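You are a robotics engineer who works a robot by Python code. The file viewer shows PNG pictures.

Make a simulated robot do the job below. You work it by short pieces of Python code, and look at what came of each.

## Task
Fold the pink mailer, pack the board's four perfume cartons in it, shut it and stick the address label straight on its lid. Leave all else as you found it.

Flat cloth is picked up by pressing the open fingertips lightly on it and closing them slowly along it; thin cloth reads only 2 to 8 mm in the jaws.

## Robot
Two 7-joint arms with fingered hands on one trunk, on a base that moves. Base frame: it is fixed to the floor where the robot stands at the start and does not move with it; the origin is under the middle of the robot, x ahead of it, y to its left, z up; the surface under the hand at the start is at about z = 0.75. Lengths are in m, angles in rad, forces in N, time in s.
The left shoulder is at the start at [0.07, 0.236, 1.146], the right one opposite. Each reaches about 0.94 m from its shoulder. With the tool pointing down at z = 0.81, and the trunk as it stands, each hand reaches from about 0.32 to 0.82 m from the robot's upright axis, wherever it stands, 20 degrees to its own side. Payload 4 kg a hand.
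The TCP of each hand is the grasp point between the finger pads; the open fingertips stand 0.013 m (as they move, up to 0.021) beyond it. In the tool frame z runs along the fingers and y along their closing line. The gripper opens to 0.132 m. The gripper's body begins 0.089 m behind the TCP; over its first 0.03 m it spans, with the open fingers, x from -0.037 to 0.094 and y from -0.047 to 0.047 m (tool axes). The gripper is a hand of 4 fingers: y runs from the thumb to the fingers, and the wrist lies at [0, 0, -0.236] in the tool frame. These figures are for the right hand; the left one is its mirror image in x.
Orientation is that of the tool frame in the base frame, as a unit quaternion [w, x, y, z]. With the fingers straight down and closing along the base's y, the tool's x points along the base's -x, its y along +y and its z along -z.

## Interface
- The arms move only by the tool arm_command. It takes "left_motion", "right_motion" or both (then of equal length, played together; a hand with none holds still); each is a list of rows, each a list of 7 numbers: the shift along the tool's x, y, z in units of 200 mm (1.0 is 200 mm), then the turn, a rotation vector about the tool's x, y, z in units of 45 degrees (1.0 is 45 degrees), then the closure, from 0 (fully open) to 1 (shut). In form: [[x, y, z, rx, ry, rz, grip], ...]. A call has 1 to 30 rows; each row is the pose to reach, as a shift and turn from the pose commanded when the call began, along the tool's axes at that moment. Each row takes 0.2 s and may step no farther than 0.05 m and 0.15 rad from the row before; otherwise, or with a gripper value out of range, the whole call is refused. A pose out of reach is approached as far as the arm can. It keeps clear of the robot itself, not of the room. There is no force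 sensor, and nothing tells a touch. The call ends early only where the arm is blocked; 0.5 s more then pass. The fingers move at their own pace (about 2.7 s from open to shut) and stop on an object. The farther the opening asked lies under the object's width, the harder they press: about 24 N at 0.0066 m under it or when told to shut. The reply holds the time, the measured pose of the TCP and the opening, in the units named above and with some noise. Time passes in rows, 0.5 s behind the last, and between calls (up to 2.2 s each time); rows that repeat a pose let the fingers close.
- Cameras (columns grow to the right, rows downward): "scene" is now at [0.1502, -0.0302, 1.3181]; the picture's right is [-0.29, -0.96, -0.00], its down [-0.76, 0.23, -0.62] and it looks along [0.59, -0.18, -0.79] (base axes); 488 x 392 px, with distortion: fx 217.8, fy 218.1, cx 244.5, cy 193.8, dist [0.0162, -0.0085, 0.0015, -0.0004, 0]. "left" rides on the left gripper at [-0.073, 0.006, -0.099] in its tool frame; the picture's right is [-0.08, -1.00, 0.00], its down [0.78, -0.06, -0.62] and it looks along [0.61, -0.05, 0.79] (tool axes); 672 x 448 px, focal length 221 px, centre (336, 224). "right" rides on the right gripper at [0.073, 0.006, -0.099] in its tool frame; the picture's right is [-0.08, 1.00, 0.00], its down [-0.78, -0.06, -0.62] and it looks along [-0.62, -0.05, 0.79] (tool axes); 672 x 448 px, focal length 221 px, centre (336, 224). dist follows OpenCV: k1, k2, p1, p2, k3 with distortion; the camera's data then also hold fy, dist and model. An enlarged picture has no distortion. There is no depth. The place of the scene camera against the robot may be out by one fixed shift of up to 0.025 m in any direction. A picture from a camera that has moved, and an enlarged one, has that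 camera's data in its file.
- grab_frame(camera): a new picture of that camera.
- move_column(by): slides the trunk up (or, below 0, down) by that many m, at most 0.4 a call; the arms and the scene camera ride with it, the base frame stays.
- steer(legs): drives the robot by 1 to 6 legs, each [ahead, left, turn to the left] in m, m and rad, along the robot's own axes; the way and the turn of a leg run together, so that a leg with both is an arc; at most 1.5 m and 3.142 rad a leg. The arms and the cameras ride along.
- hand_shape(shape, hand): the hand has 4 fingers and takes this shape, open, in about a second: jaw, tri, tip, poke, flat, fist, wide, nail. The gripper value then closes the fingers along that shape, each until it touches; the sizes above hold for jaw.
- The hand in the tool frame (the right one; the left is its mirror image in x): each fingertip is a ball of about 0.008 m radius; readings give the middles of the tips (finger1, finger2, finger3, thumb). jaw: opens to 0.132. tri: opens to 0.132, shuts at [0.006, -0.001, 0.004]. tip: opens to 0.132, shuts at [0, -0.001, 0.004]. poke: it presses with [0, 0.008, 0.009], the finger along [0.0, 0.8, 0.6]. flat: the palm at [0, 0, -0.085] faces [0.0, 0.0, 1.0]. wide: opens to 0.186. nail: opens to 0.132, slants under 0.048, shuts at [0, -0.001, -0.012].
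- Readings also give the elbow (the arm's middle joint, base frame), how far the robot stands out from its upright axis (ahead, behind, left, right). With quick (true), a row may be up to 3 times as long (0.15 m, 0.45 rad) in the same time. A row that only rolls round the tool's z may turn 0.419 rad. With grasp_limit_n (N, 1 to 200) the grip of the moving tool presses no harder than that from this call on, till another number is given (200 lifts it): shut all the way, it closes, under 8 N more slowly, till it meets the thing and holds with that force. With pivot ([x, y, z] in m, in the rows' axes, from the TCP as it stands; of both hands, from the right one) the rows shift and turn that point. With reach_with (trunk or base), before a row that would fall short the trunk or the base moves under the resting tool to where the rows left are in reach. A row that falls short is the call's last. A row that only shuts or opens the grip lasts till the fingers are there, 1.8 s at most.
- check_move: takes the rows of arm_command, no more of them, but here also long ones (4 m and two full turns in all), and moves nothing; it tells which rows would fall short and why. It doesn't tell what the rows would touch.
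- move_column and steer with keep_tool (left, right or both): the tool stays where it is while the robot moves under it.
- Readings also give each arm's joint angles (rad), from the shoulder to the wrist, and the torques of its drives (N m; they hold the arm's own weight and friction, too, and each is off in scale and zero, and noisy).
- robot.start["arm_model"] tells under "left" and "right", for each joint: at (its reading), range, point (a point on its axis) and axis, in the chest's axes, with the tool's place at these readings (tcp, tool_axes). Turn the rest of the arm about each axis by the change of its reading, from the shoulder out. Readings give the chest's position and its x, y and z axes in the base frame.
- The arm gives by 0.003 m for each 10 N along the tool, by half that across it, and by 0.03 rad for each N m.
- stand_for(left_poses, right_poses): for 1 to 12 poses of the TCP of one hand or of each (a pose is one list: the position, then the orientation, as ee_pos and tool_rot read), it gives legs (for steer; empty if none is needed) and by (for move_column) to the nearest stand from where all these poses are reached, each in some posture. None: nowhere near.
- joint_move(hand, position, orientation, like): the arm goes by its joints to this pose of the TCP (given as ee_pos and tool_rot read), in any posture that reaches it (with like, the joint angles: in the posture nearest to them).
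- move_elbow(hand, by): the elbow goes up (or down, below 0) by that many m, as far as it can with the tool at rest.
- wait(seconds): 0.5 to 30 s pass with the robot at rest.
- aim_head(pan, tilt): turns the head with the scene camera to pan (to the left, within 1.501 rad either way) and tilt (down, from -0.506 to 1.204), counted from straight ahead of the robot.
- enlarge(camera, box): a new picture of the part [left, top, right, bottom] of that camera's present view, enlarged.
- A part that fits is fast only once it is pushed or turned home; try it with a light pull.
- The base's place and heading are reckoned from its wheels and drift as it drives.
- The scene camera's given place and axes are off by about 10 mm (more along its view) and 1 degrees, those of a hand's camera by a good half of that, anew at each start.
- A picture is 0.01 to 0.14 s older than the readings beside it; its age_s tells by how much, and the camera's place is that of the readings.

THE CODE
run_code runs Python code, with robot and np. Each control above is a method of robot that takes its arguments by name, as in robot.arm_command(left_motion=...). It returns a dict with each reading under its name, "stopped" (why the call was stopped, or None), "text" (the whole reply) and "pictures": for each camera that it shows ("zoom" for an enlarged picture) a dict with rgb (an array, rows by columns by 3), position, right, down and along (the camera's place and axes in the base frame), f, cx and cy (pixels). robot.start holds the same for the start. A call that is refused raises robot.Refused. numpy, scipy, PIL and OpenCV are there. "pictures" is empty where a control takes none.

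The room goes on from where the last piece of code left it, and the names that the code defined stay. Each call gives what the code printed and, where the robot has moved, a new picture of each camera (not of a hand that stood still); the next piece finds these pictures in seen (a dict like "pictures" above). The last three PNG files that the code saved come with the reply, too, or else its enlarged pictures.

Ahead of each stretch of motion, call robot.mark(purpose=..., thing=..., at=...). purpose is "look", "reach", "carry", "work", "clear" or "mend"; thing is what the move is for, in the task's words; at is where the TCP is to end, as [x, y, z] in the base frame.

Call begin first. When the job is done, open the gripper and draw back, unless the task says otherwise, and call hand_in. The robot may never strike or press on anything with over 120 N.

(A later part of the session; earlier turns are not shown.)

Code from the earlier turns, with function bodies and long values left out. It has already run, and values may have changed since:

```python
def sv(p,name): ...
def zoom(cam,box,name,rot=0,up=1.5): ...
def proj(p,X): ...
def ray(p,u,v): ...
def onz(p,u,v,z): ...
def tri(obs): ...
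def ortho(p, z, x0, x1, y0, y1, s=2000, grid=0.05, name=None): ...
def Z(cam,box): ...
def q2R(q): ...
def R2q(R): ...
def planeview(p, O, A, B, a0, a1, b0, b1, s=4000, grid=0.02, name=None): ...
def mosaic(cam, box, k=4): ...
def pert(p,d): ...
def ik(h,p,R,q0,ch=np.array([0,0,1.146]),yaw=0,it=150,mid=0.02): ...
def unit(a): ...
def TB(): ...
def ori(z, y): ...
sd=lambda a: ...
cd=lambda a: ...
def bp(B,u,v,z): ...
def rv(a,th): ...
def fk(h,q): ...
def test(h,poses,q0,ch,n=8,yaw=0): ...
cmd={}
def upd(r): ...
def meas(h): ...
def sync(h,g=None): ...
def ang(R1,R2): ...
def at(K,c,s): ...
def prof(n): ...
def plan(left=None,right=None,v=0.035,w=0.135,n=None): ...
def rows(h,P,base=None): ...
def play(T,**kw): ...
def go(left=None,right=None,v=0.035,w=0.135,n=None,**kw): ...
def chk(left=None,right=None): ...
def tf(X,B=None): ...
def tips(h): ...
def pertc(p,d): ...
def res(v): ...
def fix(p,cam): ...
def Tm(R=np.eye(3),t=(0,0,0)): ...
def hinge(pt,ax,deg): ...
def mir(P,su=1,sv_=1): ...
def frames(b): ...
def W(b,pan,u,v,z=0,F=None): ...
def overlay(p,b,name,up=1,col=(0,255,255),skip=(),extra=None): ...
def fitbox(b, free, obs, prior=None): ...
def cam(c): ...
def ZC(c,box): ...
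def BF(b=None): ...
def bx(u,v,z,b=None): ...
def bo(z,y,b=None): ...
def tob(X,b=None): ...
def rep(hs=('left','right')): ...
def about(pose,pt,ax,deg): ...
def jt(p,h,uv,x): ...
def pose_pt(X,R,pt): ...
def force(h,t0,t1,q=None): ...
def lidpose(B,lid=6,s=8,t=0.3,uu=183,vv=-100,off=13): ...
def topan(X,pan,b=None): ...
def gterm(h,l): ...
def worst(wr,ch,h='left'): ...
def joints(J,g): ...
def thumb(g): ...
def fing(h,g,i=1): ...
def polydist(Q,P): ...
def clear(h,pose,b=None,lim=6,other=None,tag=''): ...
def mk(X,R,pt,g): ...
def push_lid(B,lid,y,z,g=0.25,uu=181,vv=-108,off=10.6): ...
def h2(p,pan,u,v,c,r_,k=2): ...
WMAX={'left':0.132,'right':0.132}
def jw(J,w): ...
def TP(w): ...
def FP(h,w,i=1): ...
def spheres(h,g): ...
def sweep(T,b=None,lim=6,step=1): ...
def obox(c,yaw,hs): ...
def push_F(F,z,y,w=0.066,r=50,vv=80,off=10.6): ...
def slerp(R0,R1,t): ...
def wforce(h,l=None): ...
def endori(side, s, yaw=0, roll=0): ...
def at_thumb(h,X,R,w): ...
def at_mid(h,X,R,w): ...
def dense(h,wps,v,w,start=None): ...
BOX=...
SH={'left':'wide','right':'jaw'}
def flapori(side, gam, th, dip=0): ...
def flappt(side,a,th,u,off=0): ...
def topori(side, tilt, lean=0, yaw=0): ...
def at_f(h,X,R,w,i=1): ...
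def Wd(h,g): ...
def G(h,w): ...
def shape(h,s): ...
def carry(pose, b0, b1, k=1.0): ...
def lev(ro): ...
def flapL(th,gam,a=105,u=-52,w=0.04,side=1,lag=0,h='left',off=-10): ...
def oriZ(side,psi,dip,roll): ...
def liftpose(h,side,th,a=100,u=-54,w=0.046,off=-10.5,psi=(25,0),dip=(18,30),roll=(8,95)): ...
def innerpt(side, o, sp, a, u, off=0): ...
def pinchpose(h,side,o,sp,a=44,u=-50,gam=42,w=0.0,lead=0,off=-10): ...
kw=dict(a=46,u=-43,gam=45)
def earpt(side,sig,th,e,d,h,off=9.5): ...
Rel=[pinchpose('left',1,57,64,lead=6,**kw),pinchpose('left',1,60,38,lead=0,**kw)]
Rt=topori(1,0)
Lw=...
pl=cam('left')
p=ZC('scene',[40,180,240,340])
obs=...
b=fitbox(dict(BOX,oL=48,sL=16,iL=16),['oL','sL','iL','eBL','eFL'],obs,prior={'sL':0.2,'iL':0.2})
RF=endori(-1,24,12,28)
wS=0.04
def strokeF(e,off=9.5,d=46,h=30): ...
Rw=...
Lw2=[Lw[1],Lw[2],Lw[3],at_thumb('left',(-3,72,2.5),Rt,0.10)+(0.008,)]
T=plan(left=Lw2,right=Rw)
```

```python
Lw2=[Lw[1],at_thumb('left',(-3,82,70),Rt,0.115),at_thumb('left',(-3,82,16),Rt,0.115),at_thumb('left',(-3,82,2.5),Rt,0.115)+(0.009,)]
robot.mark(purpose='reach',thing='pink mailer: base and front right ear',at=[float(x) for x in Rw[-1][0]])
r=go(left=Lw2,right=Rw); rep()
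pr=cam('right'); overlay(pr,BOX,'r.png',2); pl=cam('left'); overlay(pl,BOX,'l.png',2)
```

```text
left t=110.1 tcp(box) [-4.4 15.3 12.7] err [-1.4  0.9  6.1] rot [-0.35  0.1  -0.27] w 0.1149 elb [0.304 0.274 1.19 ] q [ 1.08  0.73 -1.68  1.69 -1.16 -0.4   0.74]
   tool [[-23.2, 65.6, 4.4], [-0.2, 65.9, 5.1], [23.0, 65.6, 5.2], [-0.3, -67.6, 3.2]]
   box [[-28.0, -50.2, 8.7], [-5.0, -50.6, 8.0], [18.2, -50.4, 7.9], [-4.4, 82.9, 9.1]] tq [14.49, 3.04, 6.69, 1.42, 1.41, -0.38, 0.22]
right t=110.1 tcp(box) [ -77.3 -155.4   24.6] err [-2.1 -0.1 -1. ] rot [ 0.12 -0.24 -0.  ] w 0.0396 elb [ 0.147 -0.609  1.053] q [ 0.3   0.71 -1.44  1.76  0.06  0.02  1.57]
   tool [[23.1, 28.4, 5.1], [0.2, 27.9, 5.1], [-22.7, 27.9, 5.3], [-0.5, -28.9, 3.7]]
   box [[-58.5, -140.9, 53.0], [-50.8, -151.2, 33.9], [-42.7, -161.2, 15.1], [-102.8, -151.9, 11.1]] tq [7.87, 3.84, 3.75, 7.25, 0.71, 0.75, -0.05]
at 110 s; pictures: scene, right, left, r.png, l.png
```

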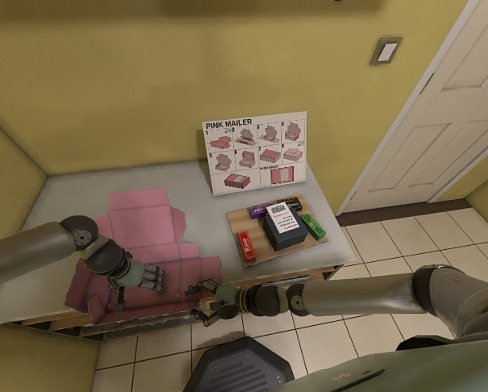

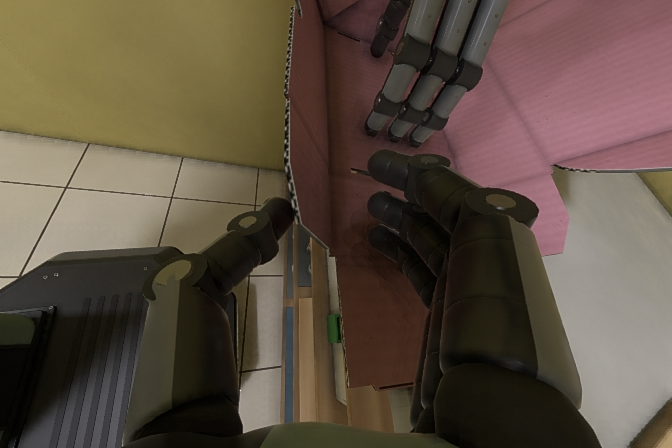

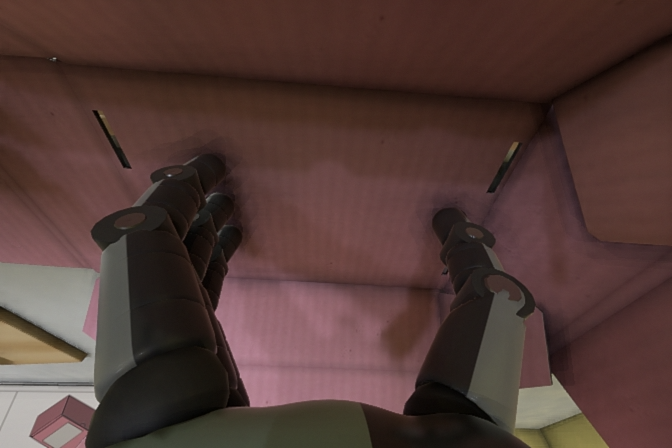

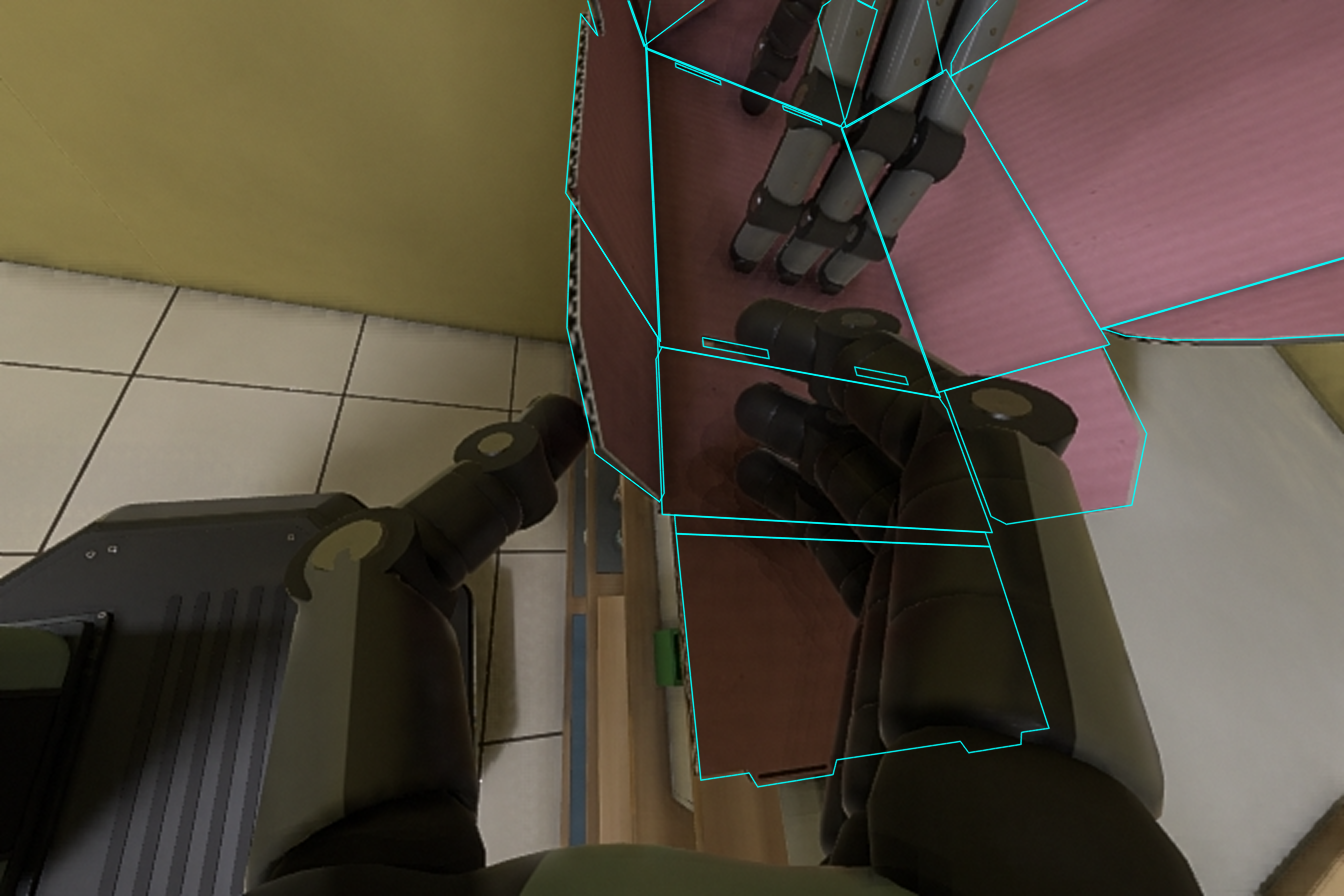

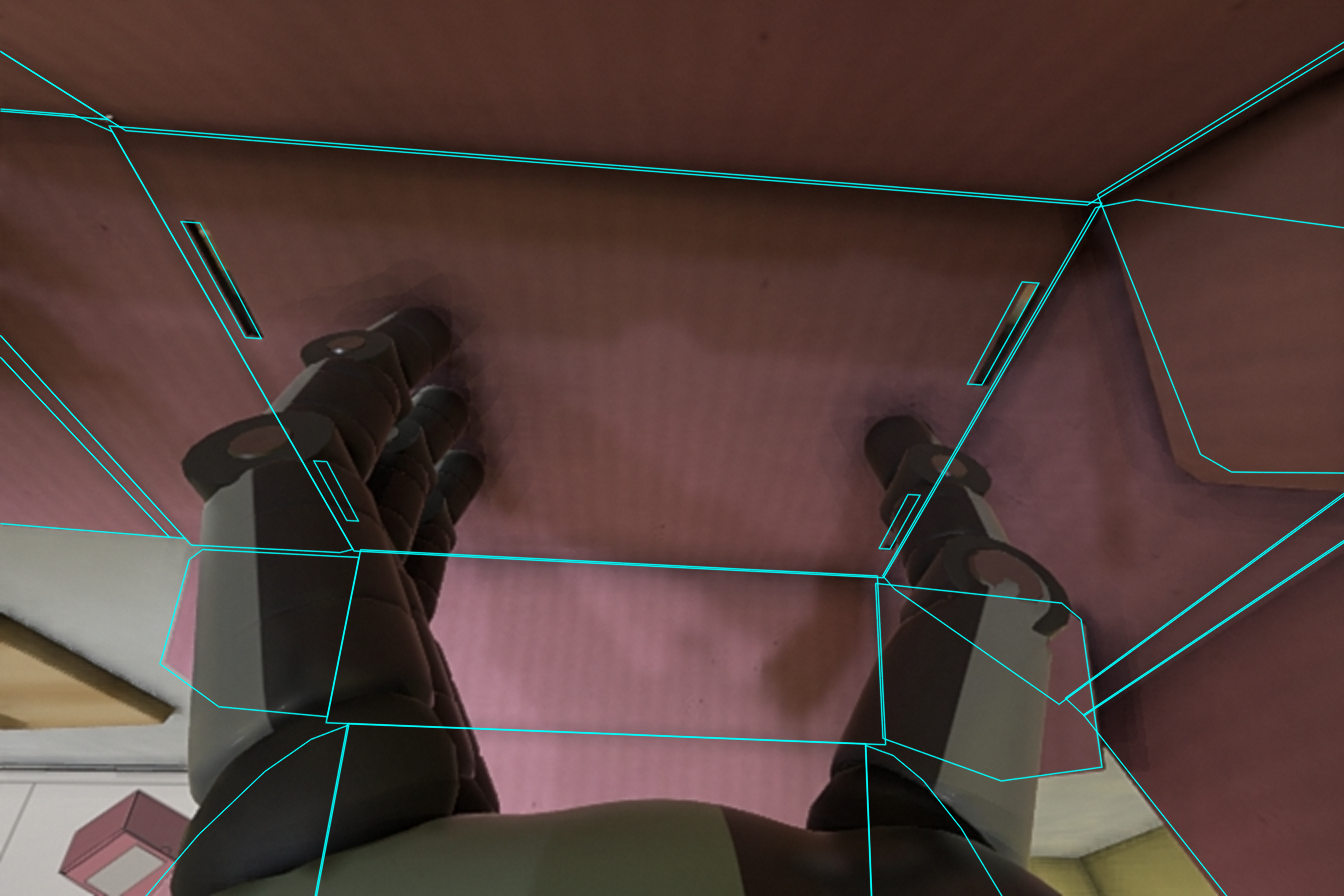

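```python
sync('right')
S=[strokeF(e)[0]+(0.014,) for e in (0,15,30,50,70,90,110,126)]
robot.mark(purpose='work',thing='pink mailer: crease the front right ear',at=[float(x) for x in S[-1][0]])
r=go(right=S); rep()
pr=cam('right'); overlay(pr,dict(BOX,eFR=126),'r.png',2)
RB=endori(-1,17,-3,-33)
def strokeB(e,off=9.5,d=50,h=27):
    th=np.interp(e,[0,15,50,90,125],[51,58,60,55,52]); R=slerp(RB,endori(-1,14,0,-25),np.clip(e/110,0,1))
    return at_f('right',earpt(-1,1,th,e,d,h,off),R,wS,2),th
bb=dict(BOX,eFR=64)
for e in (0,15,30,50,70,90,110,122):
    ps_,th=strokeB(e); clear('right',ps_,dict(bb,B=th,eBR=e),lim=6,other=tuple(cmd['left']),tag='e%d'%e)
Bw=[at_thumb('right',(-48,-150,52),endori(-1,22,4,0),wS),at_f('right',(60,-196,28),slerp(endori(-1,22,4,0),RB,0.7),wS,2),at_f('right',(103,-190,12),RB,wS,2),strokeB(0,off=16)[0]]
sweep(plan(right=Bw),bb,lim=7); chk(right=Bw+[strokeB(e)[0] for e in (30,70,122)]);
```

```text
left t=112.6 tcp(box) [-4.1 15.8 12.8] err [-1.1  1.3  6.2] rot [-0.12  0.11 -0.16] w 0.115 elb [0.304 0.278 1.189] q [ 1.08  0.73 -1.68  1.69 -1.16 -0.41  0.74]
   tool [[-23.1, 64.9, 5.4], [-0.2, 65.9, 5.1], [23.8, 65.6, 4.8], [0.3, -67.0, 3.8]]
   box [[-27.4, -49.1, 7.6], [-4.5, -50.1, 7.8], [19.5, -49.9, 8.1], [-3.6, 82.8, 8.9]] tq [14.87, 2.4, 6.61, 1.25, 1.38, -0.19, 0.21]
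right t=112.6 tcp(box) [-24.4 -92.9  58.2] err [ 1.7 -2.7  1.7] rot [-0.07  0.11 -0.  ] w 0.0388 elb [ 0.201 -0.566  1.049] q [ 0.46  0.57 -1.35  1.66 -0.21  0.    1.94]
   tool [[23.1, 28.4, 5.1], [0.2, 27.9, 5.1], [-22.7, 27.9, 5.3], [0.5, -28.5, 3.1]]
   box [[1.3, -79.3, 81.0], [3.6, -88.8, 60.3], [6.4, -98.1, 39.6], [-52.4, -89.3, 53.3]] tq [9.91, -0.03, 4.17, 6.98, 0.62, 0.71, -0.1]
e0 [81, -151, 49] f1T-eBR:5 f2T-eBR:-2 f3T-eBR:0 f3d-table:6 wrist-disp:2
e15 [68, -152, 59] f1T-eBR:6 f2T-eBR:-2 f3T-eBR:0
e30 [56, -149, 66] f1T-eBR:5 f2T-eBR:-3 f3T-eBR:0
e50 [41, -141, 73] f1T-eBR:5 f2T-eBR:-4 f3T-eBR:0
e70 [32, -128, 80] f2T-eBR:-5 f3T-eBR:1
e90 [28, -112, 84] f2T-eBR:-5 f3T-eBR:1
e110 [29, -94, 84] f2T-eBR:-2 f3T-eBR:1
e122 [32, -84, 83] f2T-eBR:-1 f3T-eBR:1
R0 [-24, -106, 56] thm-eFR:-9
R1 [-21, -136, 54] thT-eFR:-8
R2 [-11, -160, 54] 
R3 [9, -171, 56] 
R4 [28, -182, 58] 
R5 [50, -190, 58] wrist-disp:-3
R6 [80, -187, 49] f3d-table:7 wrist-disp:-17 palm-rose:-2 fin-rose:0
R7 [89, -166, 46] f2T-eBR:5 f3d-table:2 wrist-disp:-13 palm-rose:5
R8 [87, -151, 45] f2T-eBR:3 f3T-eBR:6 f3d-table:1 wrist-disp:-1
every row is in reach
right fingertips at the last pose, as now bent (base frame): [[0.486, -0.058, 0.844], [0.476, -0.061, 0.824], [0.465, -0.065, 0.804], [0.426, -0.05, 0.847]]
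at 113 s; pictures: scene, right, r.png
```

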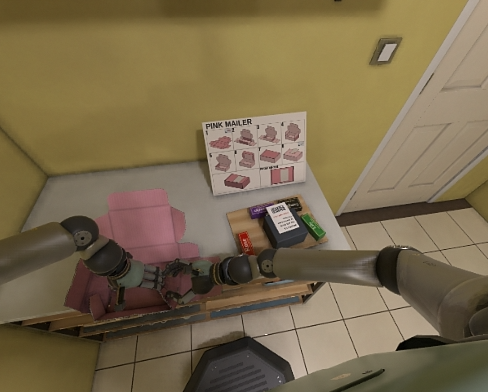

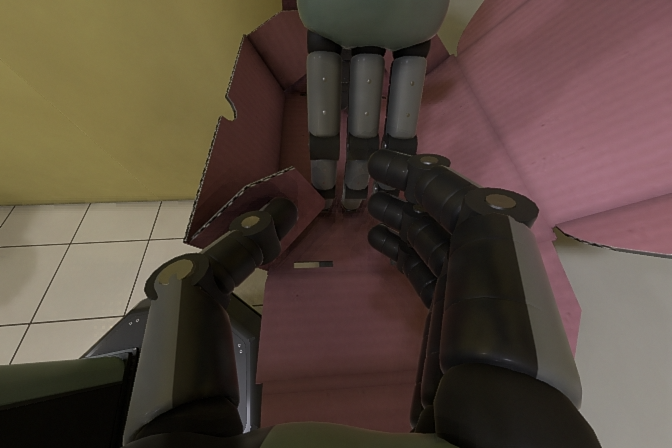

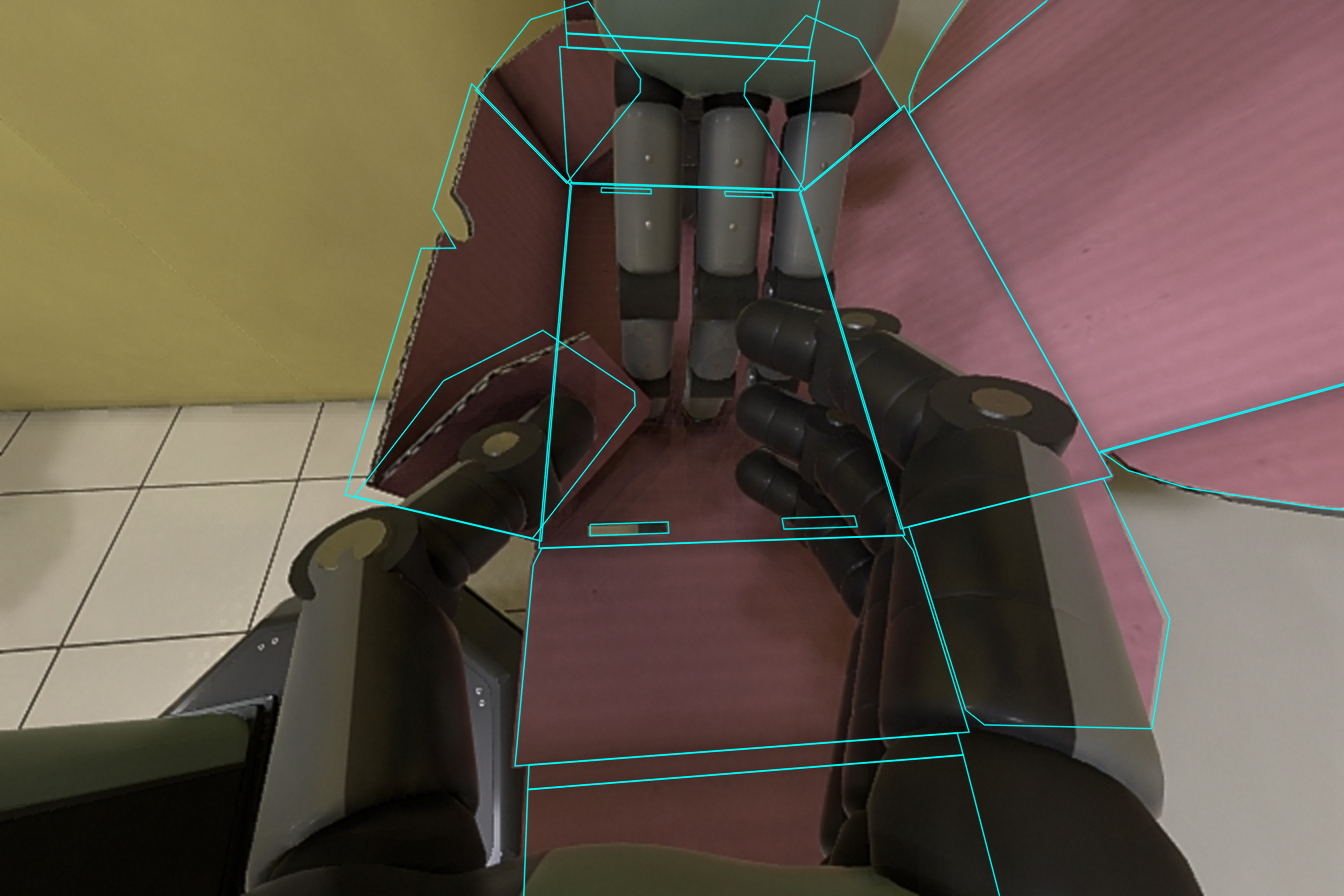

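```python
RB=endori(-1,31,8,-33)
def strokeB(e,off=9.5,d=54,h=26):
    th=np.interp(e,[0,15,50,90,125],[51,58,60,55,52]); t=np.clip(e/100,0,1); R=slerp(RB,endori(-1,18,0,-25),t)
    return at_f('right',earpt(-1,1,th,e,d-4*t,h,off+4*t),R,wS,2),th
for e in (0,15,30,50,70,90,110,122):
    ps_,th=strokeB(e); clear('right',ps_,dict(bb,B=th,eBR=e),lim=8,other=tuple(cmd['left']),tag='e%d'%e)
Bw=[at_thumb('right',(-48,-148,55),endori(-1,26,4,0),wS),at_f('right',(55,-190,32),slerp(endori(-1,26,4,0),RB,0.75),wS,2),at_f('right',(101,-191,14),RB,wS,2),strokeB(0,off=15)[0]]
sweep(plan(right=Bw,v=0.025),bb,lim=12); chk(right=Bw+[strokeB(e)[0] for e in (30,70,122)]);
p=ZC('scene',[200,180,345,296]); sv(p,'s.png')
```

```text
e0 [81, -145, 46] f1T-eBR:4 f2T-eBR:-1 f3T-eBR:0
e15 [67, -146, 56] f1T-eBR:4 f2T-eBR:-0 f3T-eBR:1
e30 [55, -144, 63] f1T-eBR:3 f2T-eBR:-2 f3T-eBR:2
e50 [40, -137, 71] f1T-eBR:3 f2T-eBR:-3 f3T-eBR:2
e70 [31, -126, 78] f1T-eBR:6 f2T-eBR:-4 f3T-eBR:3
e90 [27, -112, 83] f2T-eBR:-2 f3T-eBR:4
e110 [27, -96, 84] f2T-eBR:0 f3T-eBR:5
e122 [29, -85, 83] f2T-eBR:2 f3T-eBR:5
R0 [-25, -101, 57] thm-eFR:-11
R1 [-22, -124, 57] thd-eFR:-9
R2 [-19, -146, 57] thT-eFR:-0
R3 [-7, -158, 58] thT-eFR:8
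R4 [10, -165, 59] 
R5 [27, -172, 61] 
R6 [45, -177, 60] 
R7 [67, -176, 53] f2T-eBR:6
R8 [88, -176, 46] f2T-eBR:10 f3T-table:9
R9 [87, -156, 43] f1T-eBR:10 f2T-eBR:4 f3T-eBR:6 f3T-table:6
R10 [86, -145, 42] f1T-eBR:7 f2T-eBR:4 f3T-eBR:5 f3T-table:5
every row is in reach
right fingertips at the last pose, as now bent (base frame): [[0.483, -0.058, 0.844], [0.473, -0.063, 0.824], [0.463, -0.068, 0.804], [0.423, -0.051, 0.847]]
at 113 s; pictures: scene, s.png
```

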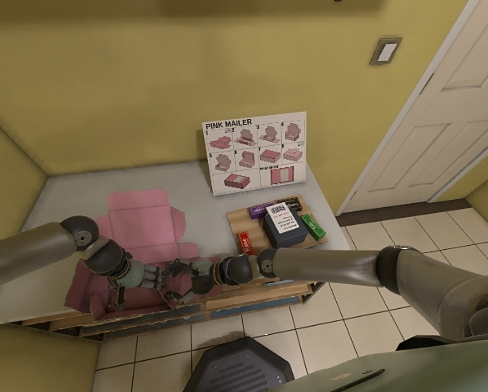

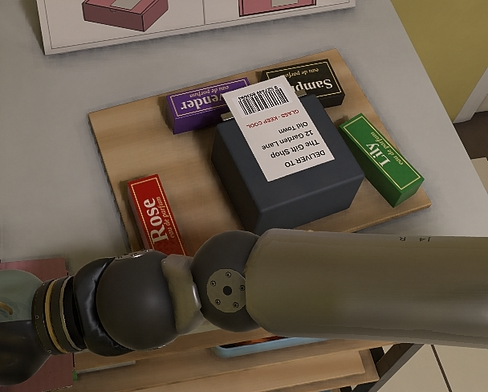

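```python
Bw=[at_thumb('right',(-48,-148,55),endori(-1,26,4,0),wS),at_f('right',(55,-194,32),slerp(endori(-1,26,4,0),RB,0.75),wS,2),at_f('right',(104,-194,14),RB,wS,2),strokeB(0,off=17,h=29)[0]]
robot.mark(purpose='reach',thing='pink mailer: back right ear',at=[float(x) for x in Bw[-1][0]])
r=go(right=Bw,v=0.028)
S=[strokeB(e)[0]+(0.014,) for e in (0,15,30,50,70,90,110,126)]
robot.mark(purpose='work',thing='pink mailer: crease the back right ear',at=[float(x) for x in S[-1][0]])
if not r['stopped']: r=go(right=S)
rep(); BOX.update(eFR=64)
pr=cam('right'); overlay(pr,dict(BOX,eBR=122),'r.png',2); pl=cam('left'); overlay(pl,dict(BOX,eBR=122),'l.png',2)
```

```text
left t=117.6 tcp(box) [-3.1 14.2 14. ] err [-0.1 -0.3  7.4] rot [-0.24  0.22 -0.16] w 0.115 elb [0.305 0.275 1.19 ] q [ 1.08  0.73 -1.68  1.69 -1.16 -0.41  0.75]
   tool [[-23.8, 66.1, 5.1], [-0.3, 64.6, 4.8], [22.5, 65.4, 6.0], [0.3, -67.0, 3.8]]
   box [[-27.1, -51.8, 9.3], [-3.6, -50.4, 9.5], [19.2, -51.3, 8.2], [-2.6, 81.2, 9.9]] tq [12.89, 3.2, 5.73, 1.95, 1.2, -0.21, 0.17]
right t=117.6 tcp(box) [ 33.1 -82.2  83.8] err [ 2.5 -0.7  1.2] rot [-0.35  0.36  0.19] w 0.0399 elb [ 0.232 -0.544  1.055] q [ 0.53  0.5  -1.22  1.47 -0.4   0.24  2.49]
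   tool [[23.1, 28.4, 5.1], [-0.5, 26.6, 5.7], [-22.7, 27.9, 5.3], [0.0, -30.2, 3.8]]
   box [[68.4, -74.2, 91.1], [57.1, -80.2, 71.2], [49.2, -87.2, 51.6], [5.5, -74.8, 94.4]] tq [13.44, 0.89, 5.67, 6.59, 0.87, 0.63, -0.06]
at 118 s; pictures: scene, right, r.png, l.png
```

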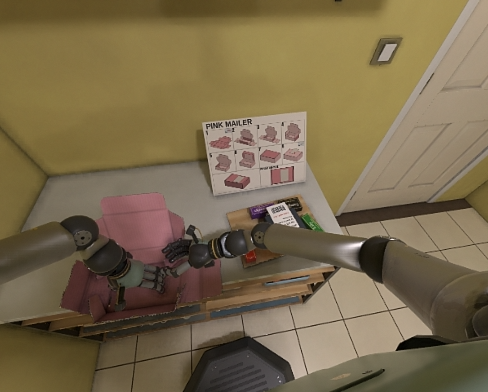

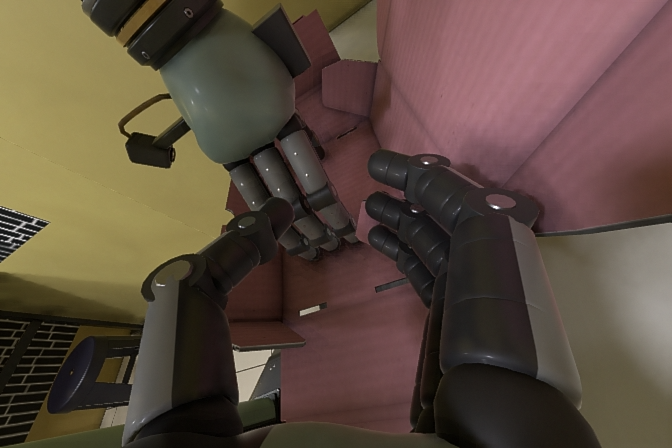

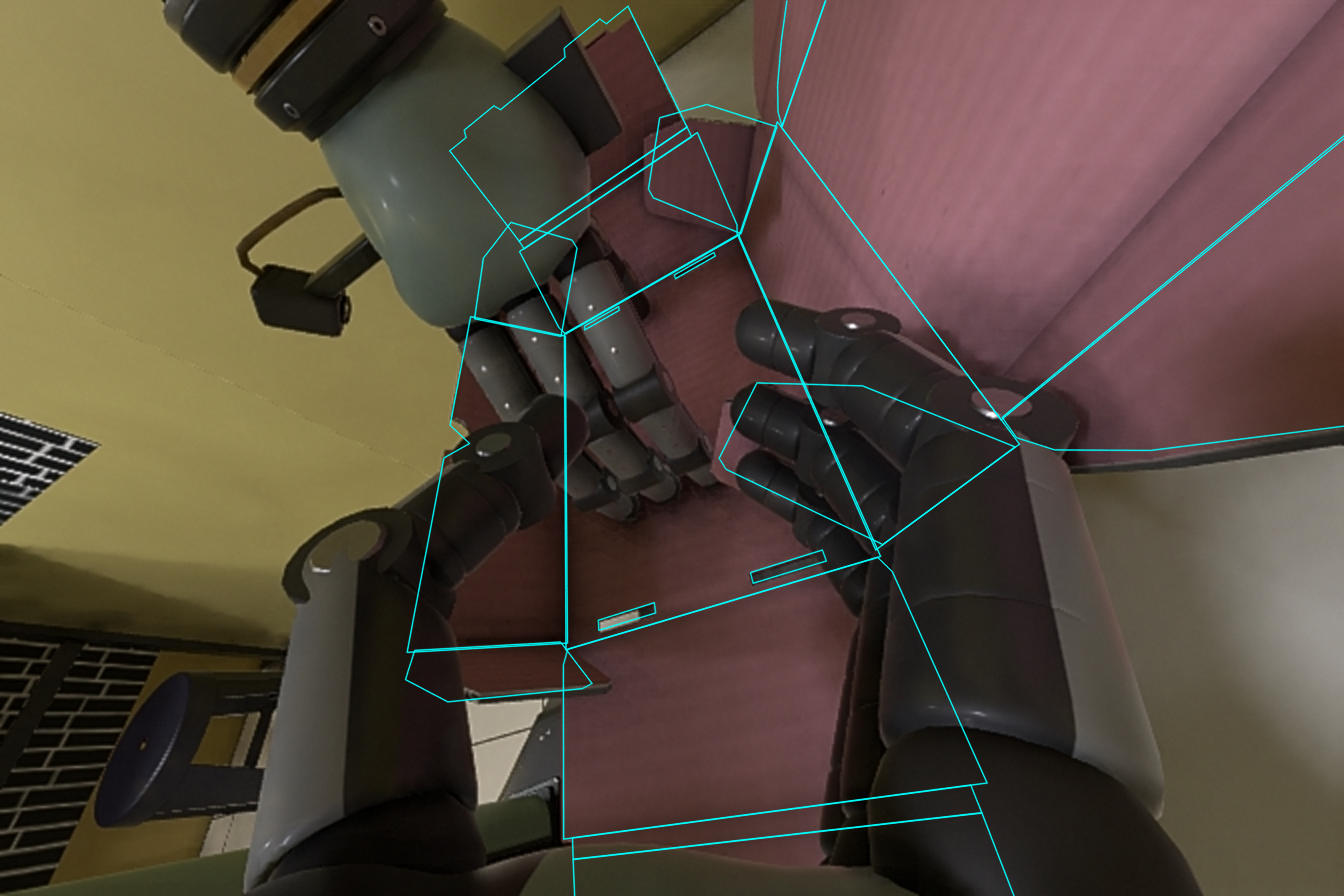

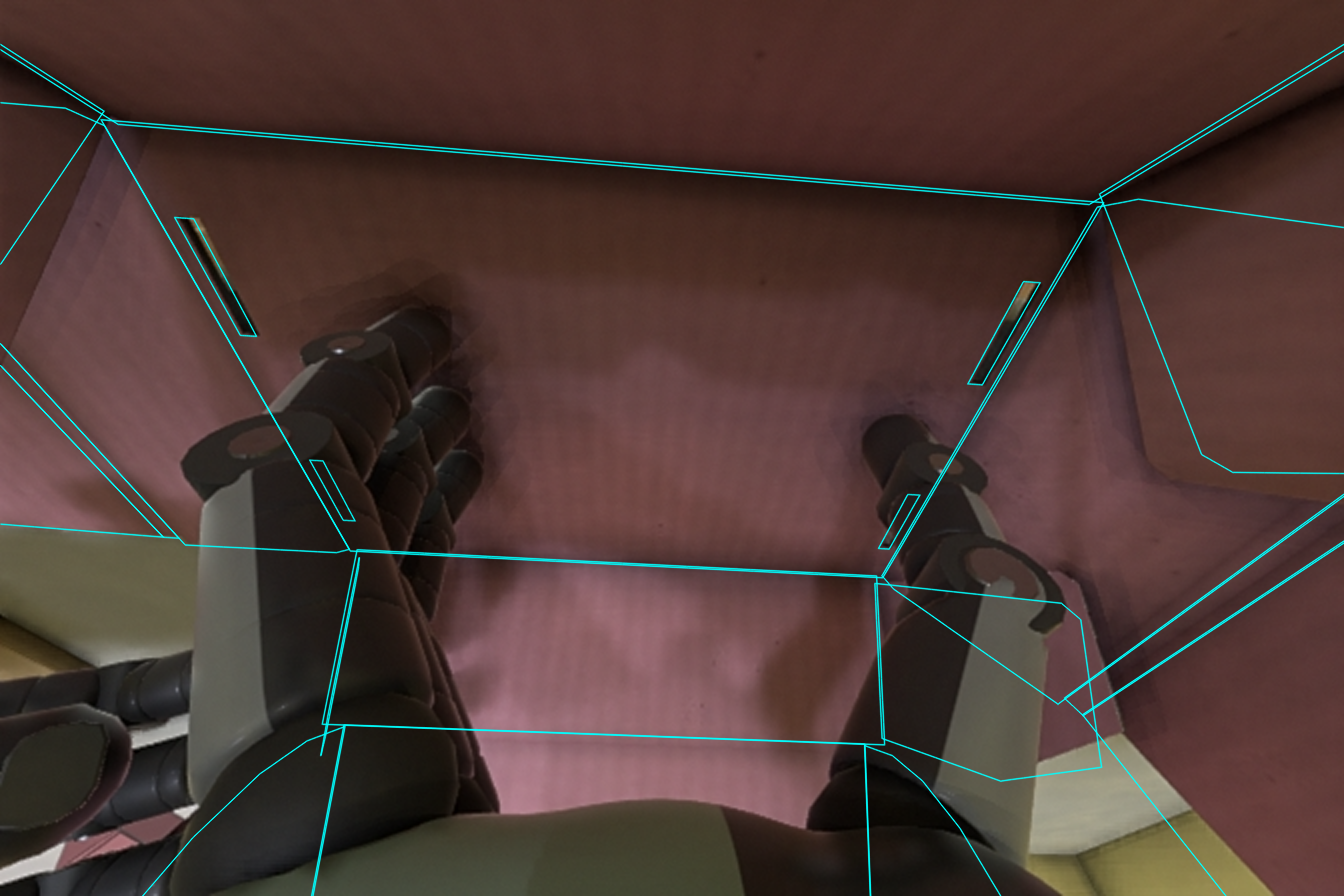

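```python
BOX.update(F=57,B=57,eFR=68,eBR=68,eFL=70,eBL=60)
SH['right']='wide'; WMAX['right']=0.186
for s,yw,ro in [(18,0,-18),(18,-8,-14),(20,-14,-6),(20,-18,0)]:
    print('---',s,yw,ro)
    for u,v,z in ((135,-150,32),(135,-98,30),(125,-98,30),(115,-98,30)): clear('right',at_f('right',(u,v,z),endori(-1,s,yw,ro),0.186),BOX,lim=8,other=tuple(cmd['left']),tag='u%d v%d'%(u,v))
    for u,B_ in ((100,71),(90,82),(82,90)): clear('right',at_f('right',(u,-98,30),endori(-1,s,yw,ro),0.186),dict(BOX,B=B_),lim=6,tag='u%d B%d'%(u,B_))
SH['right']='jaw'; WMAX['right']=0.132
```

```text
--- 18 0 -18
u135 v-150 [39, -129, 57] f3T-table:5
u135 v-98 [39, -77, 55] f1p-dR:-2 f3T-table:3
u125 v-98 [29, -77, 55] f1m-lid:6 f1m-dR:-4 f3T-table:3
u115 v-98 [19, -77, 55] f1d-B:3 f2d-B:3 f1d-lid:-0 f1m-eBR:4 f2d-eBR:3 f1m-dR:-7 f3T-table:3
u100 B71 [4, -77, 55] f1m-B:-2 f2d-B:2 f1d-lid:2 f1m-eBR:-1 f2d-eBR:2 f1m-dR:-4 f3T-table:3
u90 B82 [-6, -77, 55] f1m-B:-2 f2d-B:1 f3d-B:1 f1d-lid:4 f1m-eBR:-1 f2d-eBR:1 f3d-eBR:1 f1m-dR:-1 f3T-table:3
u82 B90 [-14, -77, 55] f3T-base:3 f1m-B:-1 f2d-B:-2 f3d-B:-4 f1d-lid:5 f1m-eBR:-1 f2d-eBR:-2 f3d-eBR:-4 f1m-dR:-1 f3d-oR:4 f3T-table:3
--- 18 -8 -14
u135 v-150 [35, -145, 50] f3T-table:5
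u135 v-98 [35, -93, 48] thd-eFR:-2 f1p-dR:4 f3T-table:3
u125 v-98 [25, -93, 48] f1d-lid:6 thd-eFR:-2 f1m-dR:-0 f3T-table:3
u115 v-98 [15, -93, 48] f1d-B:2 f2d-B:6 f1d-lid:-1 thd-eFR:-1 f1d-eBR:4 f2d-eBR:6 f1m-dR:-5 f3T-table:3
u100 B71 [0, -93, 48] f1m-B:-1 f2d-B:4 f1d-lid:2 f1d-eBR:-0 f2d-eBR:4 f1m-dR:-1 f3T-table:3
u90 B82 [-10, -93, 48] f1m-B:-1 f2d-B:3 f3d-B:5 f1d-lid:4 f1m-eBR:-0 f2d-eBR:3 f3d-eBR:5 f1m-dR:2 f3T-table:3
u82 B90 [-18, -93, 48] f3T-base:4 f1m-B:-0 f2d-B:0 f3d-B:-1 f1d-lid:5 f1m-eBR:-0 f2d-eBR:0 f3d-eBR:-1 f1m-dR:3 f3d-oR:4 f3T-table:3
--- 20 -14 -6
u135 v-150 [34, -160, 37] f3T-table:5 wrist-disp:4
u135 v-98 [34, -108, 35] f1m-dR:8 f3T-table:3
u125 v-98 [24, -108, 35] f1d-lid:4 f1m-dR:2 f3T-table:3
u115 v-98 [14, -108, 35] f1d-B:0 f2d-B:7 f1d-lid:-3 f1d-eBR:2 f2d-eBR:7 f1m-dR:-4 f3T-table:3
u100 B71 [-1, -108, 35] f1d-B:-3 f2d-B:6 f1d-lid:-0 f1d-eBR:-3 f2d-eBR:6 f1m-dR:-0 f3T-table:3
u90 B82 [-11, -108, 35] f1d-B:-2 f2d-B:4 f1d-lid:2 f1d-eBR:-2 f2d-eBR:4 f1d-dR:2 f3T-table:3
u82 B90 [-19, -108, 35] f1d-B:-1 f2d-B:1 f3d-B:4 f1d-lid:3 f1d-eBR:-1 f2d-eBR:1 f3d-eBR:4 f1d-dR:3 f3T-table:3
--- 20 -18 0
u135 v-150 [35, -170, 28] f3T-table:5 wrist-disp:-9 cuff-rose:4
u135 v-98 [35, -118, 26] f3T-table:3
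u125 v-98 [25, -118, 26] f1d-B:7 f1d-lid:4 f1d-dR:4 fin-iR:8 f3T-table:3
u115 v-98 [15, -118, 26] f1d-B:-1 f1d-lid:-4 f1d-eBR:0 f1d-dR:-4 fin-iR:8 f3T-table:3
u100 B71 [0, -118, 26] f1d-B:-4 f1d-lid:-2 f1d-eBR:-4 f1d-dR:-1 f3T-table:3
u90 B82 [-10, -118, 26] f1d-B:-2 f2d-B:5 f1d-lid:1 f1d-eBR:-2 f2d-eBR:5 f1d-dR:2 f3T-table:3
u82 B90 [-18, -118, 26] f1d-B:-2 f2d-B:2 f1d-lid:2 f1d-eBR:-2 f2d-eBR:2 f1d-dR:2 f3T-table:3
at 118 s; pictures: none, as the robot has not moved
```

```python
Rh=endori(-1,20,-13,-7); Rh0=endori(-1,27,-8,-8)
SH['right']='wide'; H1=at_f('right',(130,-152,38),Rh0,0.186); H2=[at_f('right',(133,-125,31),Rh,0.186),at_f('right',(132,-97,30),Rh,0.186)]
clear('right',H1,BOX,lim=14,tag='H1')
for w_ in (0.06,0.1,0.14): clear('right',(H1[0],H1[1],G('right',w_)),BOX,lim=10,tag='w%.2f'%w_)
SH['right']='jaw'
H0=[at_f('right',(50,-140,50),slerp(cmd['right'][1],Rh0,0.4),0.05,2),(H1[0],H1[1],G('right',0.09))]
sweep(plan(right=H0,v=0.025),BOX,lim=8); chk(right=H0+H2);
```

```text
H1 [28, -150, 44] f3T-table:12
w0.06 [28, -150, 44] f1T-eBR:3 f3T-oR:9
w0.10 [28, -150, 44] f1T-eBR:8 f3T-table:9
w0.14 [28, -150, 44] f3T-table:8
R0 [29, -92, 82] f2m-eBR:-5 f3m-eBR:-9
R1 [27, -114, 82] f2d-eBR:-6 f3d-eBR:-8
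R2 [25, -135, 81] f2T-eBR:-2 f3T-eBR:7
R3 [26, -138, 73] f1T-eBR:6 f2T-eBR:3
R4 [26, -141, 64] f1T-eBR:0
R5 [27, -145, 56] f1T-eBR:1
R6 [28, -148, 48] f1T-eBR:5
R7 [28, -150, 44] f1T-eBR:7
every row is in reach
right fingertips at the last pose, as now bent (base frame): [[0.475, -0.066, 0.807], [0.472, -0.075, 0.786], [0.471, -0.083, 0.764], [0.416, -0.078, 0.792]]
at 118 s; pictures: scene
```

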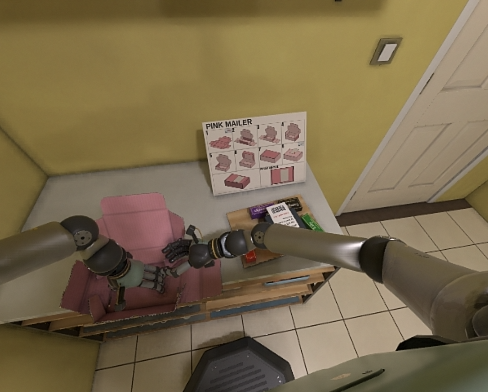

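```python
Rh0=endori(-1,30,-6,-8)
SH['right']='wide'; H1=at_f('right',(130,-166,42),Rh0,0.186); clear('right',H1,BOX,lim=14,tag='H1'); SH['right']='jaw'
H0=[at_f('right',(50,-152,48),slerp(cmd['right'][1],Rh0,0.4),0.05,2),(H1[0],H1[1],G('right',0.09))]
sweep(plan(right=H0,v=0.025),BOX,lim=8)
robot.mark(purpose='reach',thing='pink mailer: right ends of the front and back walls',at=[float(x) for x in H2[-1][0]])
r=go(right=H0,v=0.028); r=shape('right','wide'); rep(('right',))
sweep(plan(right=H2,v=0.02),BOX,lim=8)
pr=cam('right'); overlay(pr,BOX,'r.png',2); p=ZC('scene',[40,180,240,340]); overlay(p,BOX,'s.png',2)
```

```text
H1 [29, -160, 47] 
R0 [30, -93, 82] f2m-eBR:-5 f3m-eBR:-8
R1 [28, -116, 81] f2d-eBR:-8 f3T-eBR:-8
R2 [25, -139, 80] f2T-eBR:3
R3 [26, -148, 74] 
R4 [26, -152, 66] 
R5 [27, -155, 58] 
R6 [28, -158, 50] 
R7 [29, -160, 47] 
right t=120.7 tcp(box) [  29.2 -160.6   48.4] err [ 0.6 -0.5  1.8] rot [-0.25  0.22 -0.14] w 0.185 elb [ 0.245 -0.587  1.094] q [ 0.64  0.63 -1.33  1.51 -0.53  0.22  2.2 ]
   tool [[23.2, 101.6, -12.3], [0.1, 101.1, -12.6], [-23.0, 101.5, -12.2], [-0.4, -98.9, -11.9]]
   box [[132.9, -155.1, 63.5], [130.8, -167.2, 43.9], [129.4, -178.6, 23.8], [-68.0, -175.0, 64.8]] tq [14.3, 3.06, 6.35, 5.31, 0.88, 0.69, -0.09]
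R0 [30, -151, 44] 
R1 [32, -134, 38] f3T-table:4
R2 [31, -115, 37] f3T-table:3
R3 [31, -105, 37] thT-eFR:6 f1m-dR:5 f3T-table:3
at 121 s; pictures: scene, right, r.png, s.png
```

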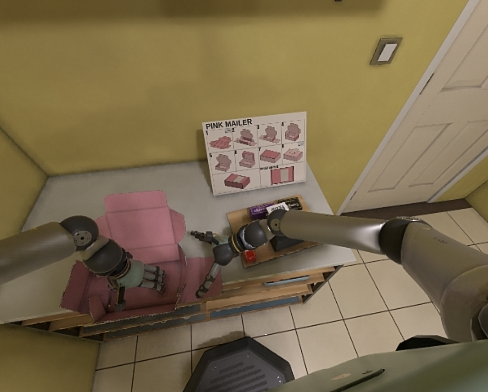

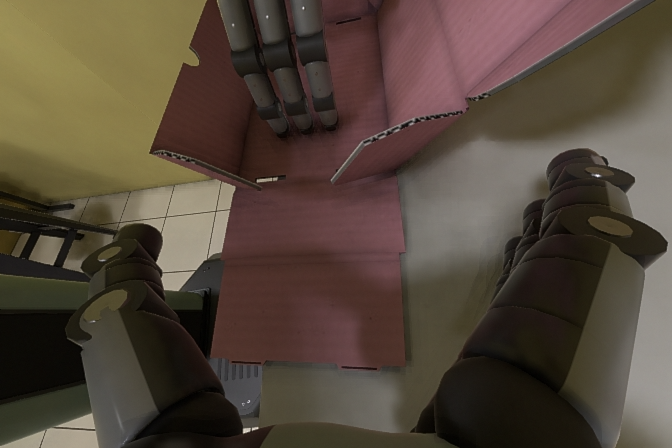

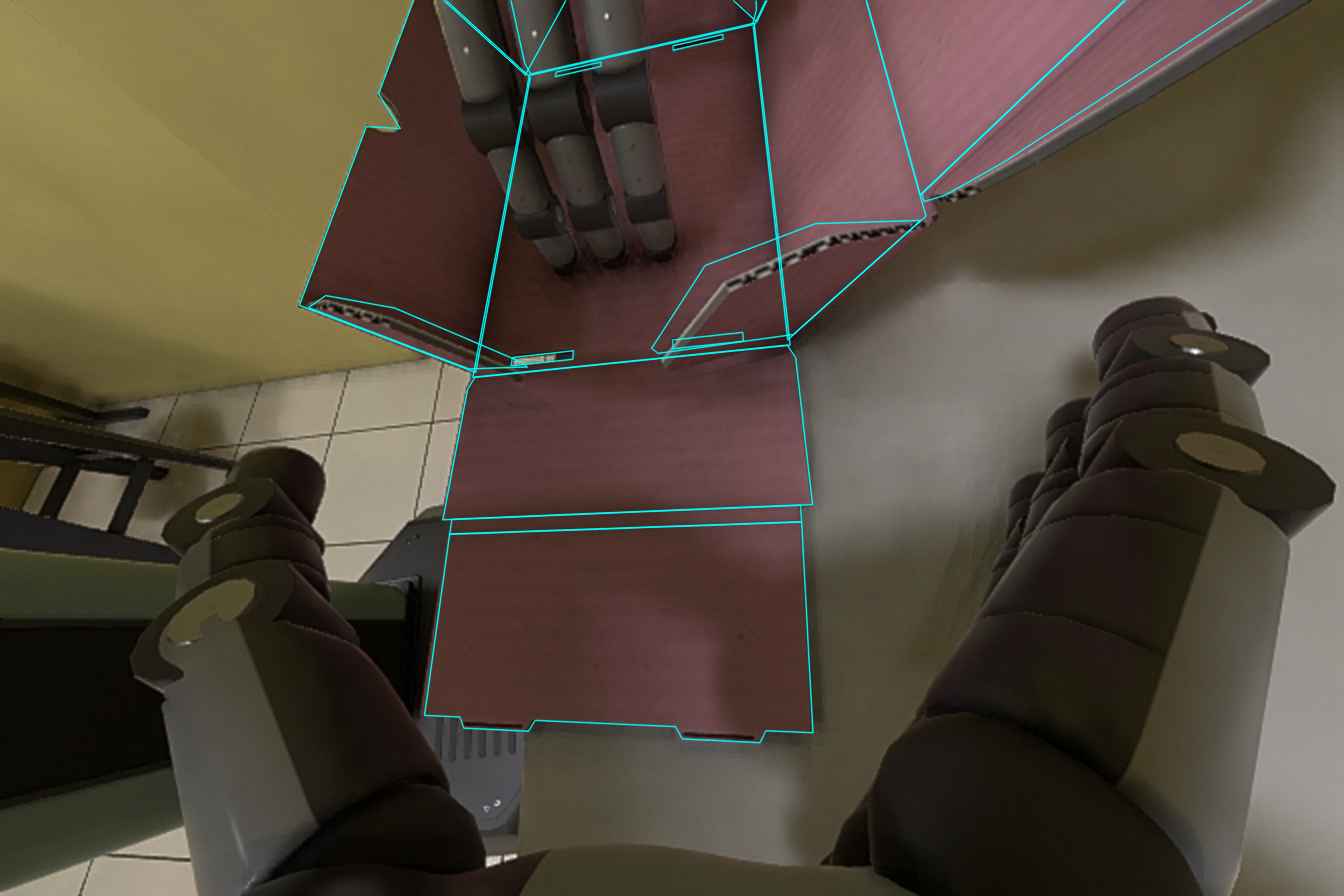

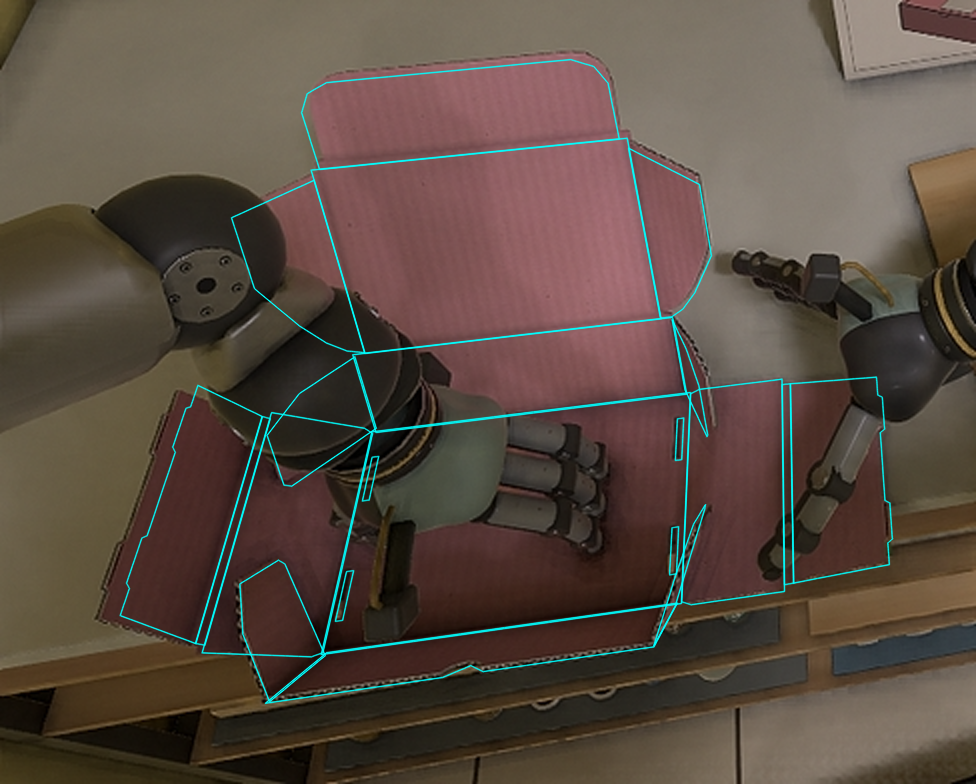

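```python
obs=[h2(pr,'eBR',76,-170,666,364),h2(pr,'eBR',114,-170,728,285),h2(pr,'B',131.5,-105.3,935,215),h2(pr,'F',-132,-105.3,300,303),h2(pr,'eFR',-76,-170,521,380),h2(p,'iL',63.3,239.2,178,391),h2(p,'iL',-63.3,239.2,97,618),h2(p,'lid',266,97.5,321,163),h2(p,'lid',266,-97.5,628,130),h2(p,'dR',240,-151.5,699,174),h2(pr,'dR',158,-132,1190,62) if False else h2(p,'oL',-70.5,172.2,190,652)]
b=fitbox(BOX,['B','F','eBR','eFR','oL','sL','iL','dR'],obs,prior={'sL':0.3,'iL':0.3}); BOX.update(b)
H2=[at_f('right',(137,-128,31),Rh,0.186),at_f('right',(137,-97,29.5),Rh,0.186)]
sweep(plan(right=H2,v=0.02),BOX,lim=8)
Rh1=endori(-1,20,-13,2); Rg=endori(-1,18,0,2)
H3=[(at_f('right',(118,-97,29.5),Rh,0.186),57),(at_f('right',(100,-97,29.5),endori(-1,20,-13,-3),0.186),71),(at_f('right',(92,-97,29.5),Rh1,0.186),79),(at_f('right',(92,-97,29.5),endori(-1,19,-6,2),0.186),79),(at_f('right',(92,-97,29.5),Rg,0.186),79),(at_f('right',(100,-97,29.5),Rg,0.186),72)]
for ps_,B_ in H3: clear('right',ps_,dict(BOX,B=B_),lim=7)
chk(right=H2+[x for x,_ in H3]);
```

```text
{'B': 54.1, 'F': 58.8, 'eBR': 61.7, 'eFR': 62.9, 'oL': 41.7, 'sL': 17.6, 'iL': 16.5, 'dR': 31.0} res [0.9 1.7 2.4 0.3 0.1 0.4 1.9 1.3 1.5 1.6 4.3]
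R0 [30, -154, 44] 
R1 [34, -142, 40] f3T-table:7
R2 [36, -128, 37] f3T-table:3
R3 [36, -113, 37] f3T-table:3
R4 [36, -105, 36] thT-eFR:2 f1m-dR:5 f3T-table:2
 [17, -105, 36] f1d-B:2 f1d-lid:-1 f1d-eBR:4 f1m-dR:-3 f3T-table:2
 [-1, -107, 30] f1d-B:-5 f2d-B:5 f1d-lid:-1 f1d-eBR:-4 f2d-eBR:5 f1d-dR:-1 f3T-table:2
 [-9, -110, 22] f1d-B:-5 f2d-B:4 f1d-lid:-1 f1d-eBR:-5 f2d-eBR:4 f1d-dR:-0 fin-iR:4 f3T-table:2 fin-table:6
 [-9, -97, 22] f1d-B:-6 f2d-B:2 f1d-lid:-1 f1d-eBR:-6 f2d-eBR:2 f1d-dR:-1 fin-iR:2 f3T-table:2 fin-table:5 wrist-rose:5
 [-9, -87, 23] thd-F:5 f1d-B:-8 f2d-B:1 f1d-lid:-2 thd-eFR:5 f1d-eBR:-8 f2d-eBR:1 f1m-dR:-1 f3m-oR:6 fin-iR:1 f3T-table:2 fin-table:3
 [-1, -87, 23] thd-F:-1 f1d-B:-7 f2d-B:3 f1d-lid:-2 thd-eFR:-1 f1d-eBR:-7 f2d-eBR:3 f1m-dR:-2 fin-iR:1 f3T-table:2 fin-table:3 wrist-rose:7
every row is in reach
right fingertips at the last pose, as now bent (base frame): [[0.516, -0.075, 0.805], [0.515, -0.083, 0.783], [0.515, -0.09, 0.761], [0.317, -0.057, 0.777]]
at 121 s; pictures: scene
```

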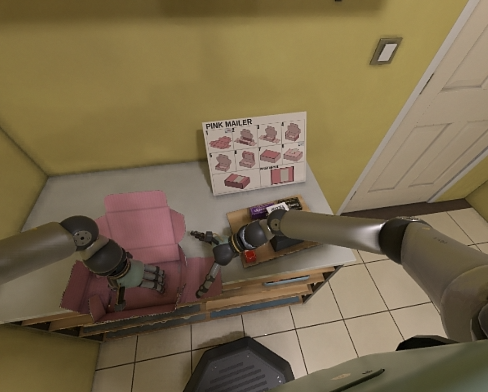

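```python
Rh=endori(-1,21,-13,-7); Rg=endori(-1,22,0,1.5)
H2=[at_f('right',(137,-130,32),Rh,0.186),at_f('right',(137,-100,30),Rh,0.186)]
H3=[(at_f('right',(118,-99,30),Rh,0.186),57),(at_f('right',(103,-99,30),endori(-1,22,-13,-2),0.186),72),(at_f('right',(96,-99,30),endori(-1,22,-11,1.5),0.186),80),(at_f('right',(97,-99,30),endori(-1,22,-5,1.5),0.186),80),(at_f('right',(98,-98,30),Rg,0.186),80)]
for ps_,B_ in H3: clear('right',ps_,dict(BOX,B=B_),lim=7)
robot.mark(purpose='work',thing='pink mailer: raise the front and back walls',at=[float(x) for x in H3[-1][0][0]])
r=go(right=[x+(0.022,) for x in H2]+[x+(0.011,) for x,_ in H3],w=0.06); rep()
pr=cam('right'); bb=dict(BOX,B=80); overlay(pr,bb,'r.png',2); p=ZC('scene',[40,180,240,340]); overlay(p,bb,'s.png',2); pl=cam('left'); overlay(pl,bb,'l.png',2)
```

```text
[17, -107, 36] f1d-B:3 f1d-lid:-0 f1d-eBR:5 f1m-dR:-2 f3T-table:3
 [2, -110, 29] f1d-B:-1 f1d-lid:2 f1d-eBR:-1 f1m-dR:2 f3T-table:3
 [-5, -108, 23] f1d-B:-1 f1d-lid:3 f1d-eBR:-1 f1m-dR:3 f3T-table:3
 [-4, -98, 23] f1m-B:-2 f1d-lid:3 f1m-eBR:-2 f1m-dR:2 f3T-table:3
 [-3, -88, 23] thd-F:-0 f1m-B:-4 f2m-B:6 f1d-lid:2 thd-eFR:-0 f1m-eBR:-4 f2m-eBR:6 f1m-dR:-0 f3T-table:3
left t=124.0 tcp(box) [-2.8 14.5 14. ] err [ 0.2 -0.   7.4] rot [-0.12  0.22 -0.16] w 0.1135 elb [0.304 0.275 1.192] q [ 1.08  0.73 -1.68  1.69 -1.16 -0.41  0.75]
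   tool [[-23.1, 65.3, 4.3], [-1.0, 64.8, 4.5], [22.9, 64.8, 5.2], [0.4, -66.6, 3.7]]
   box [[-26.1, -50.8, 9.9], [-4.0, -50.3, 9.7], [19.9, -50.4, 8.9], [-2.2, 81.0, 10.1]] tq [13.46, 1.85, 5.95, 2.14, 1.27, 0.25, 0.19]
right t=124.0 tcp(box) [ -0.6 -91.   23.7] err [ 2.3 -3.3  0.5] rot [ 0.    0.3  -0.29] w 0.1855 elb [ 0.222 -0.539  1.048] q [ 0.5   0.48 -1.34  1.41 -0.3   0.23  2.01]
   tool [[23.2, 101.6, -12.3], [0.5, 102.8, -12.9], [-23.2, 101.5, -13.2], [-0.1, -101.4, -15.8]]
   box [[100.6, -93.3, 51.6], [102.2, -102.4, 30.8], [101.3, -111.6, 8.9], [-102.0, -106.1, 27.8]] tq [11.42, -2.01, 4.14, 7.13, 0.28, 1.05, -0.21]
at 124 s; pictures: scene, right, r.png, s.png, l.png
```

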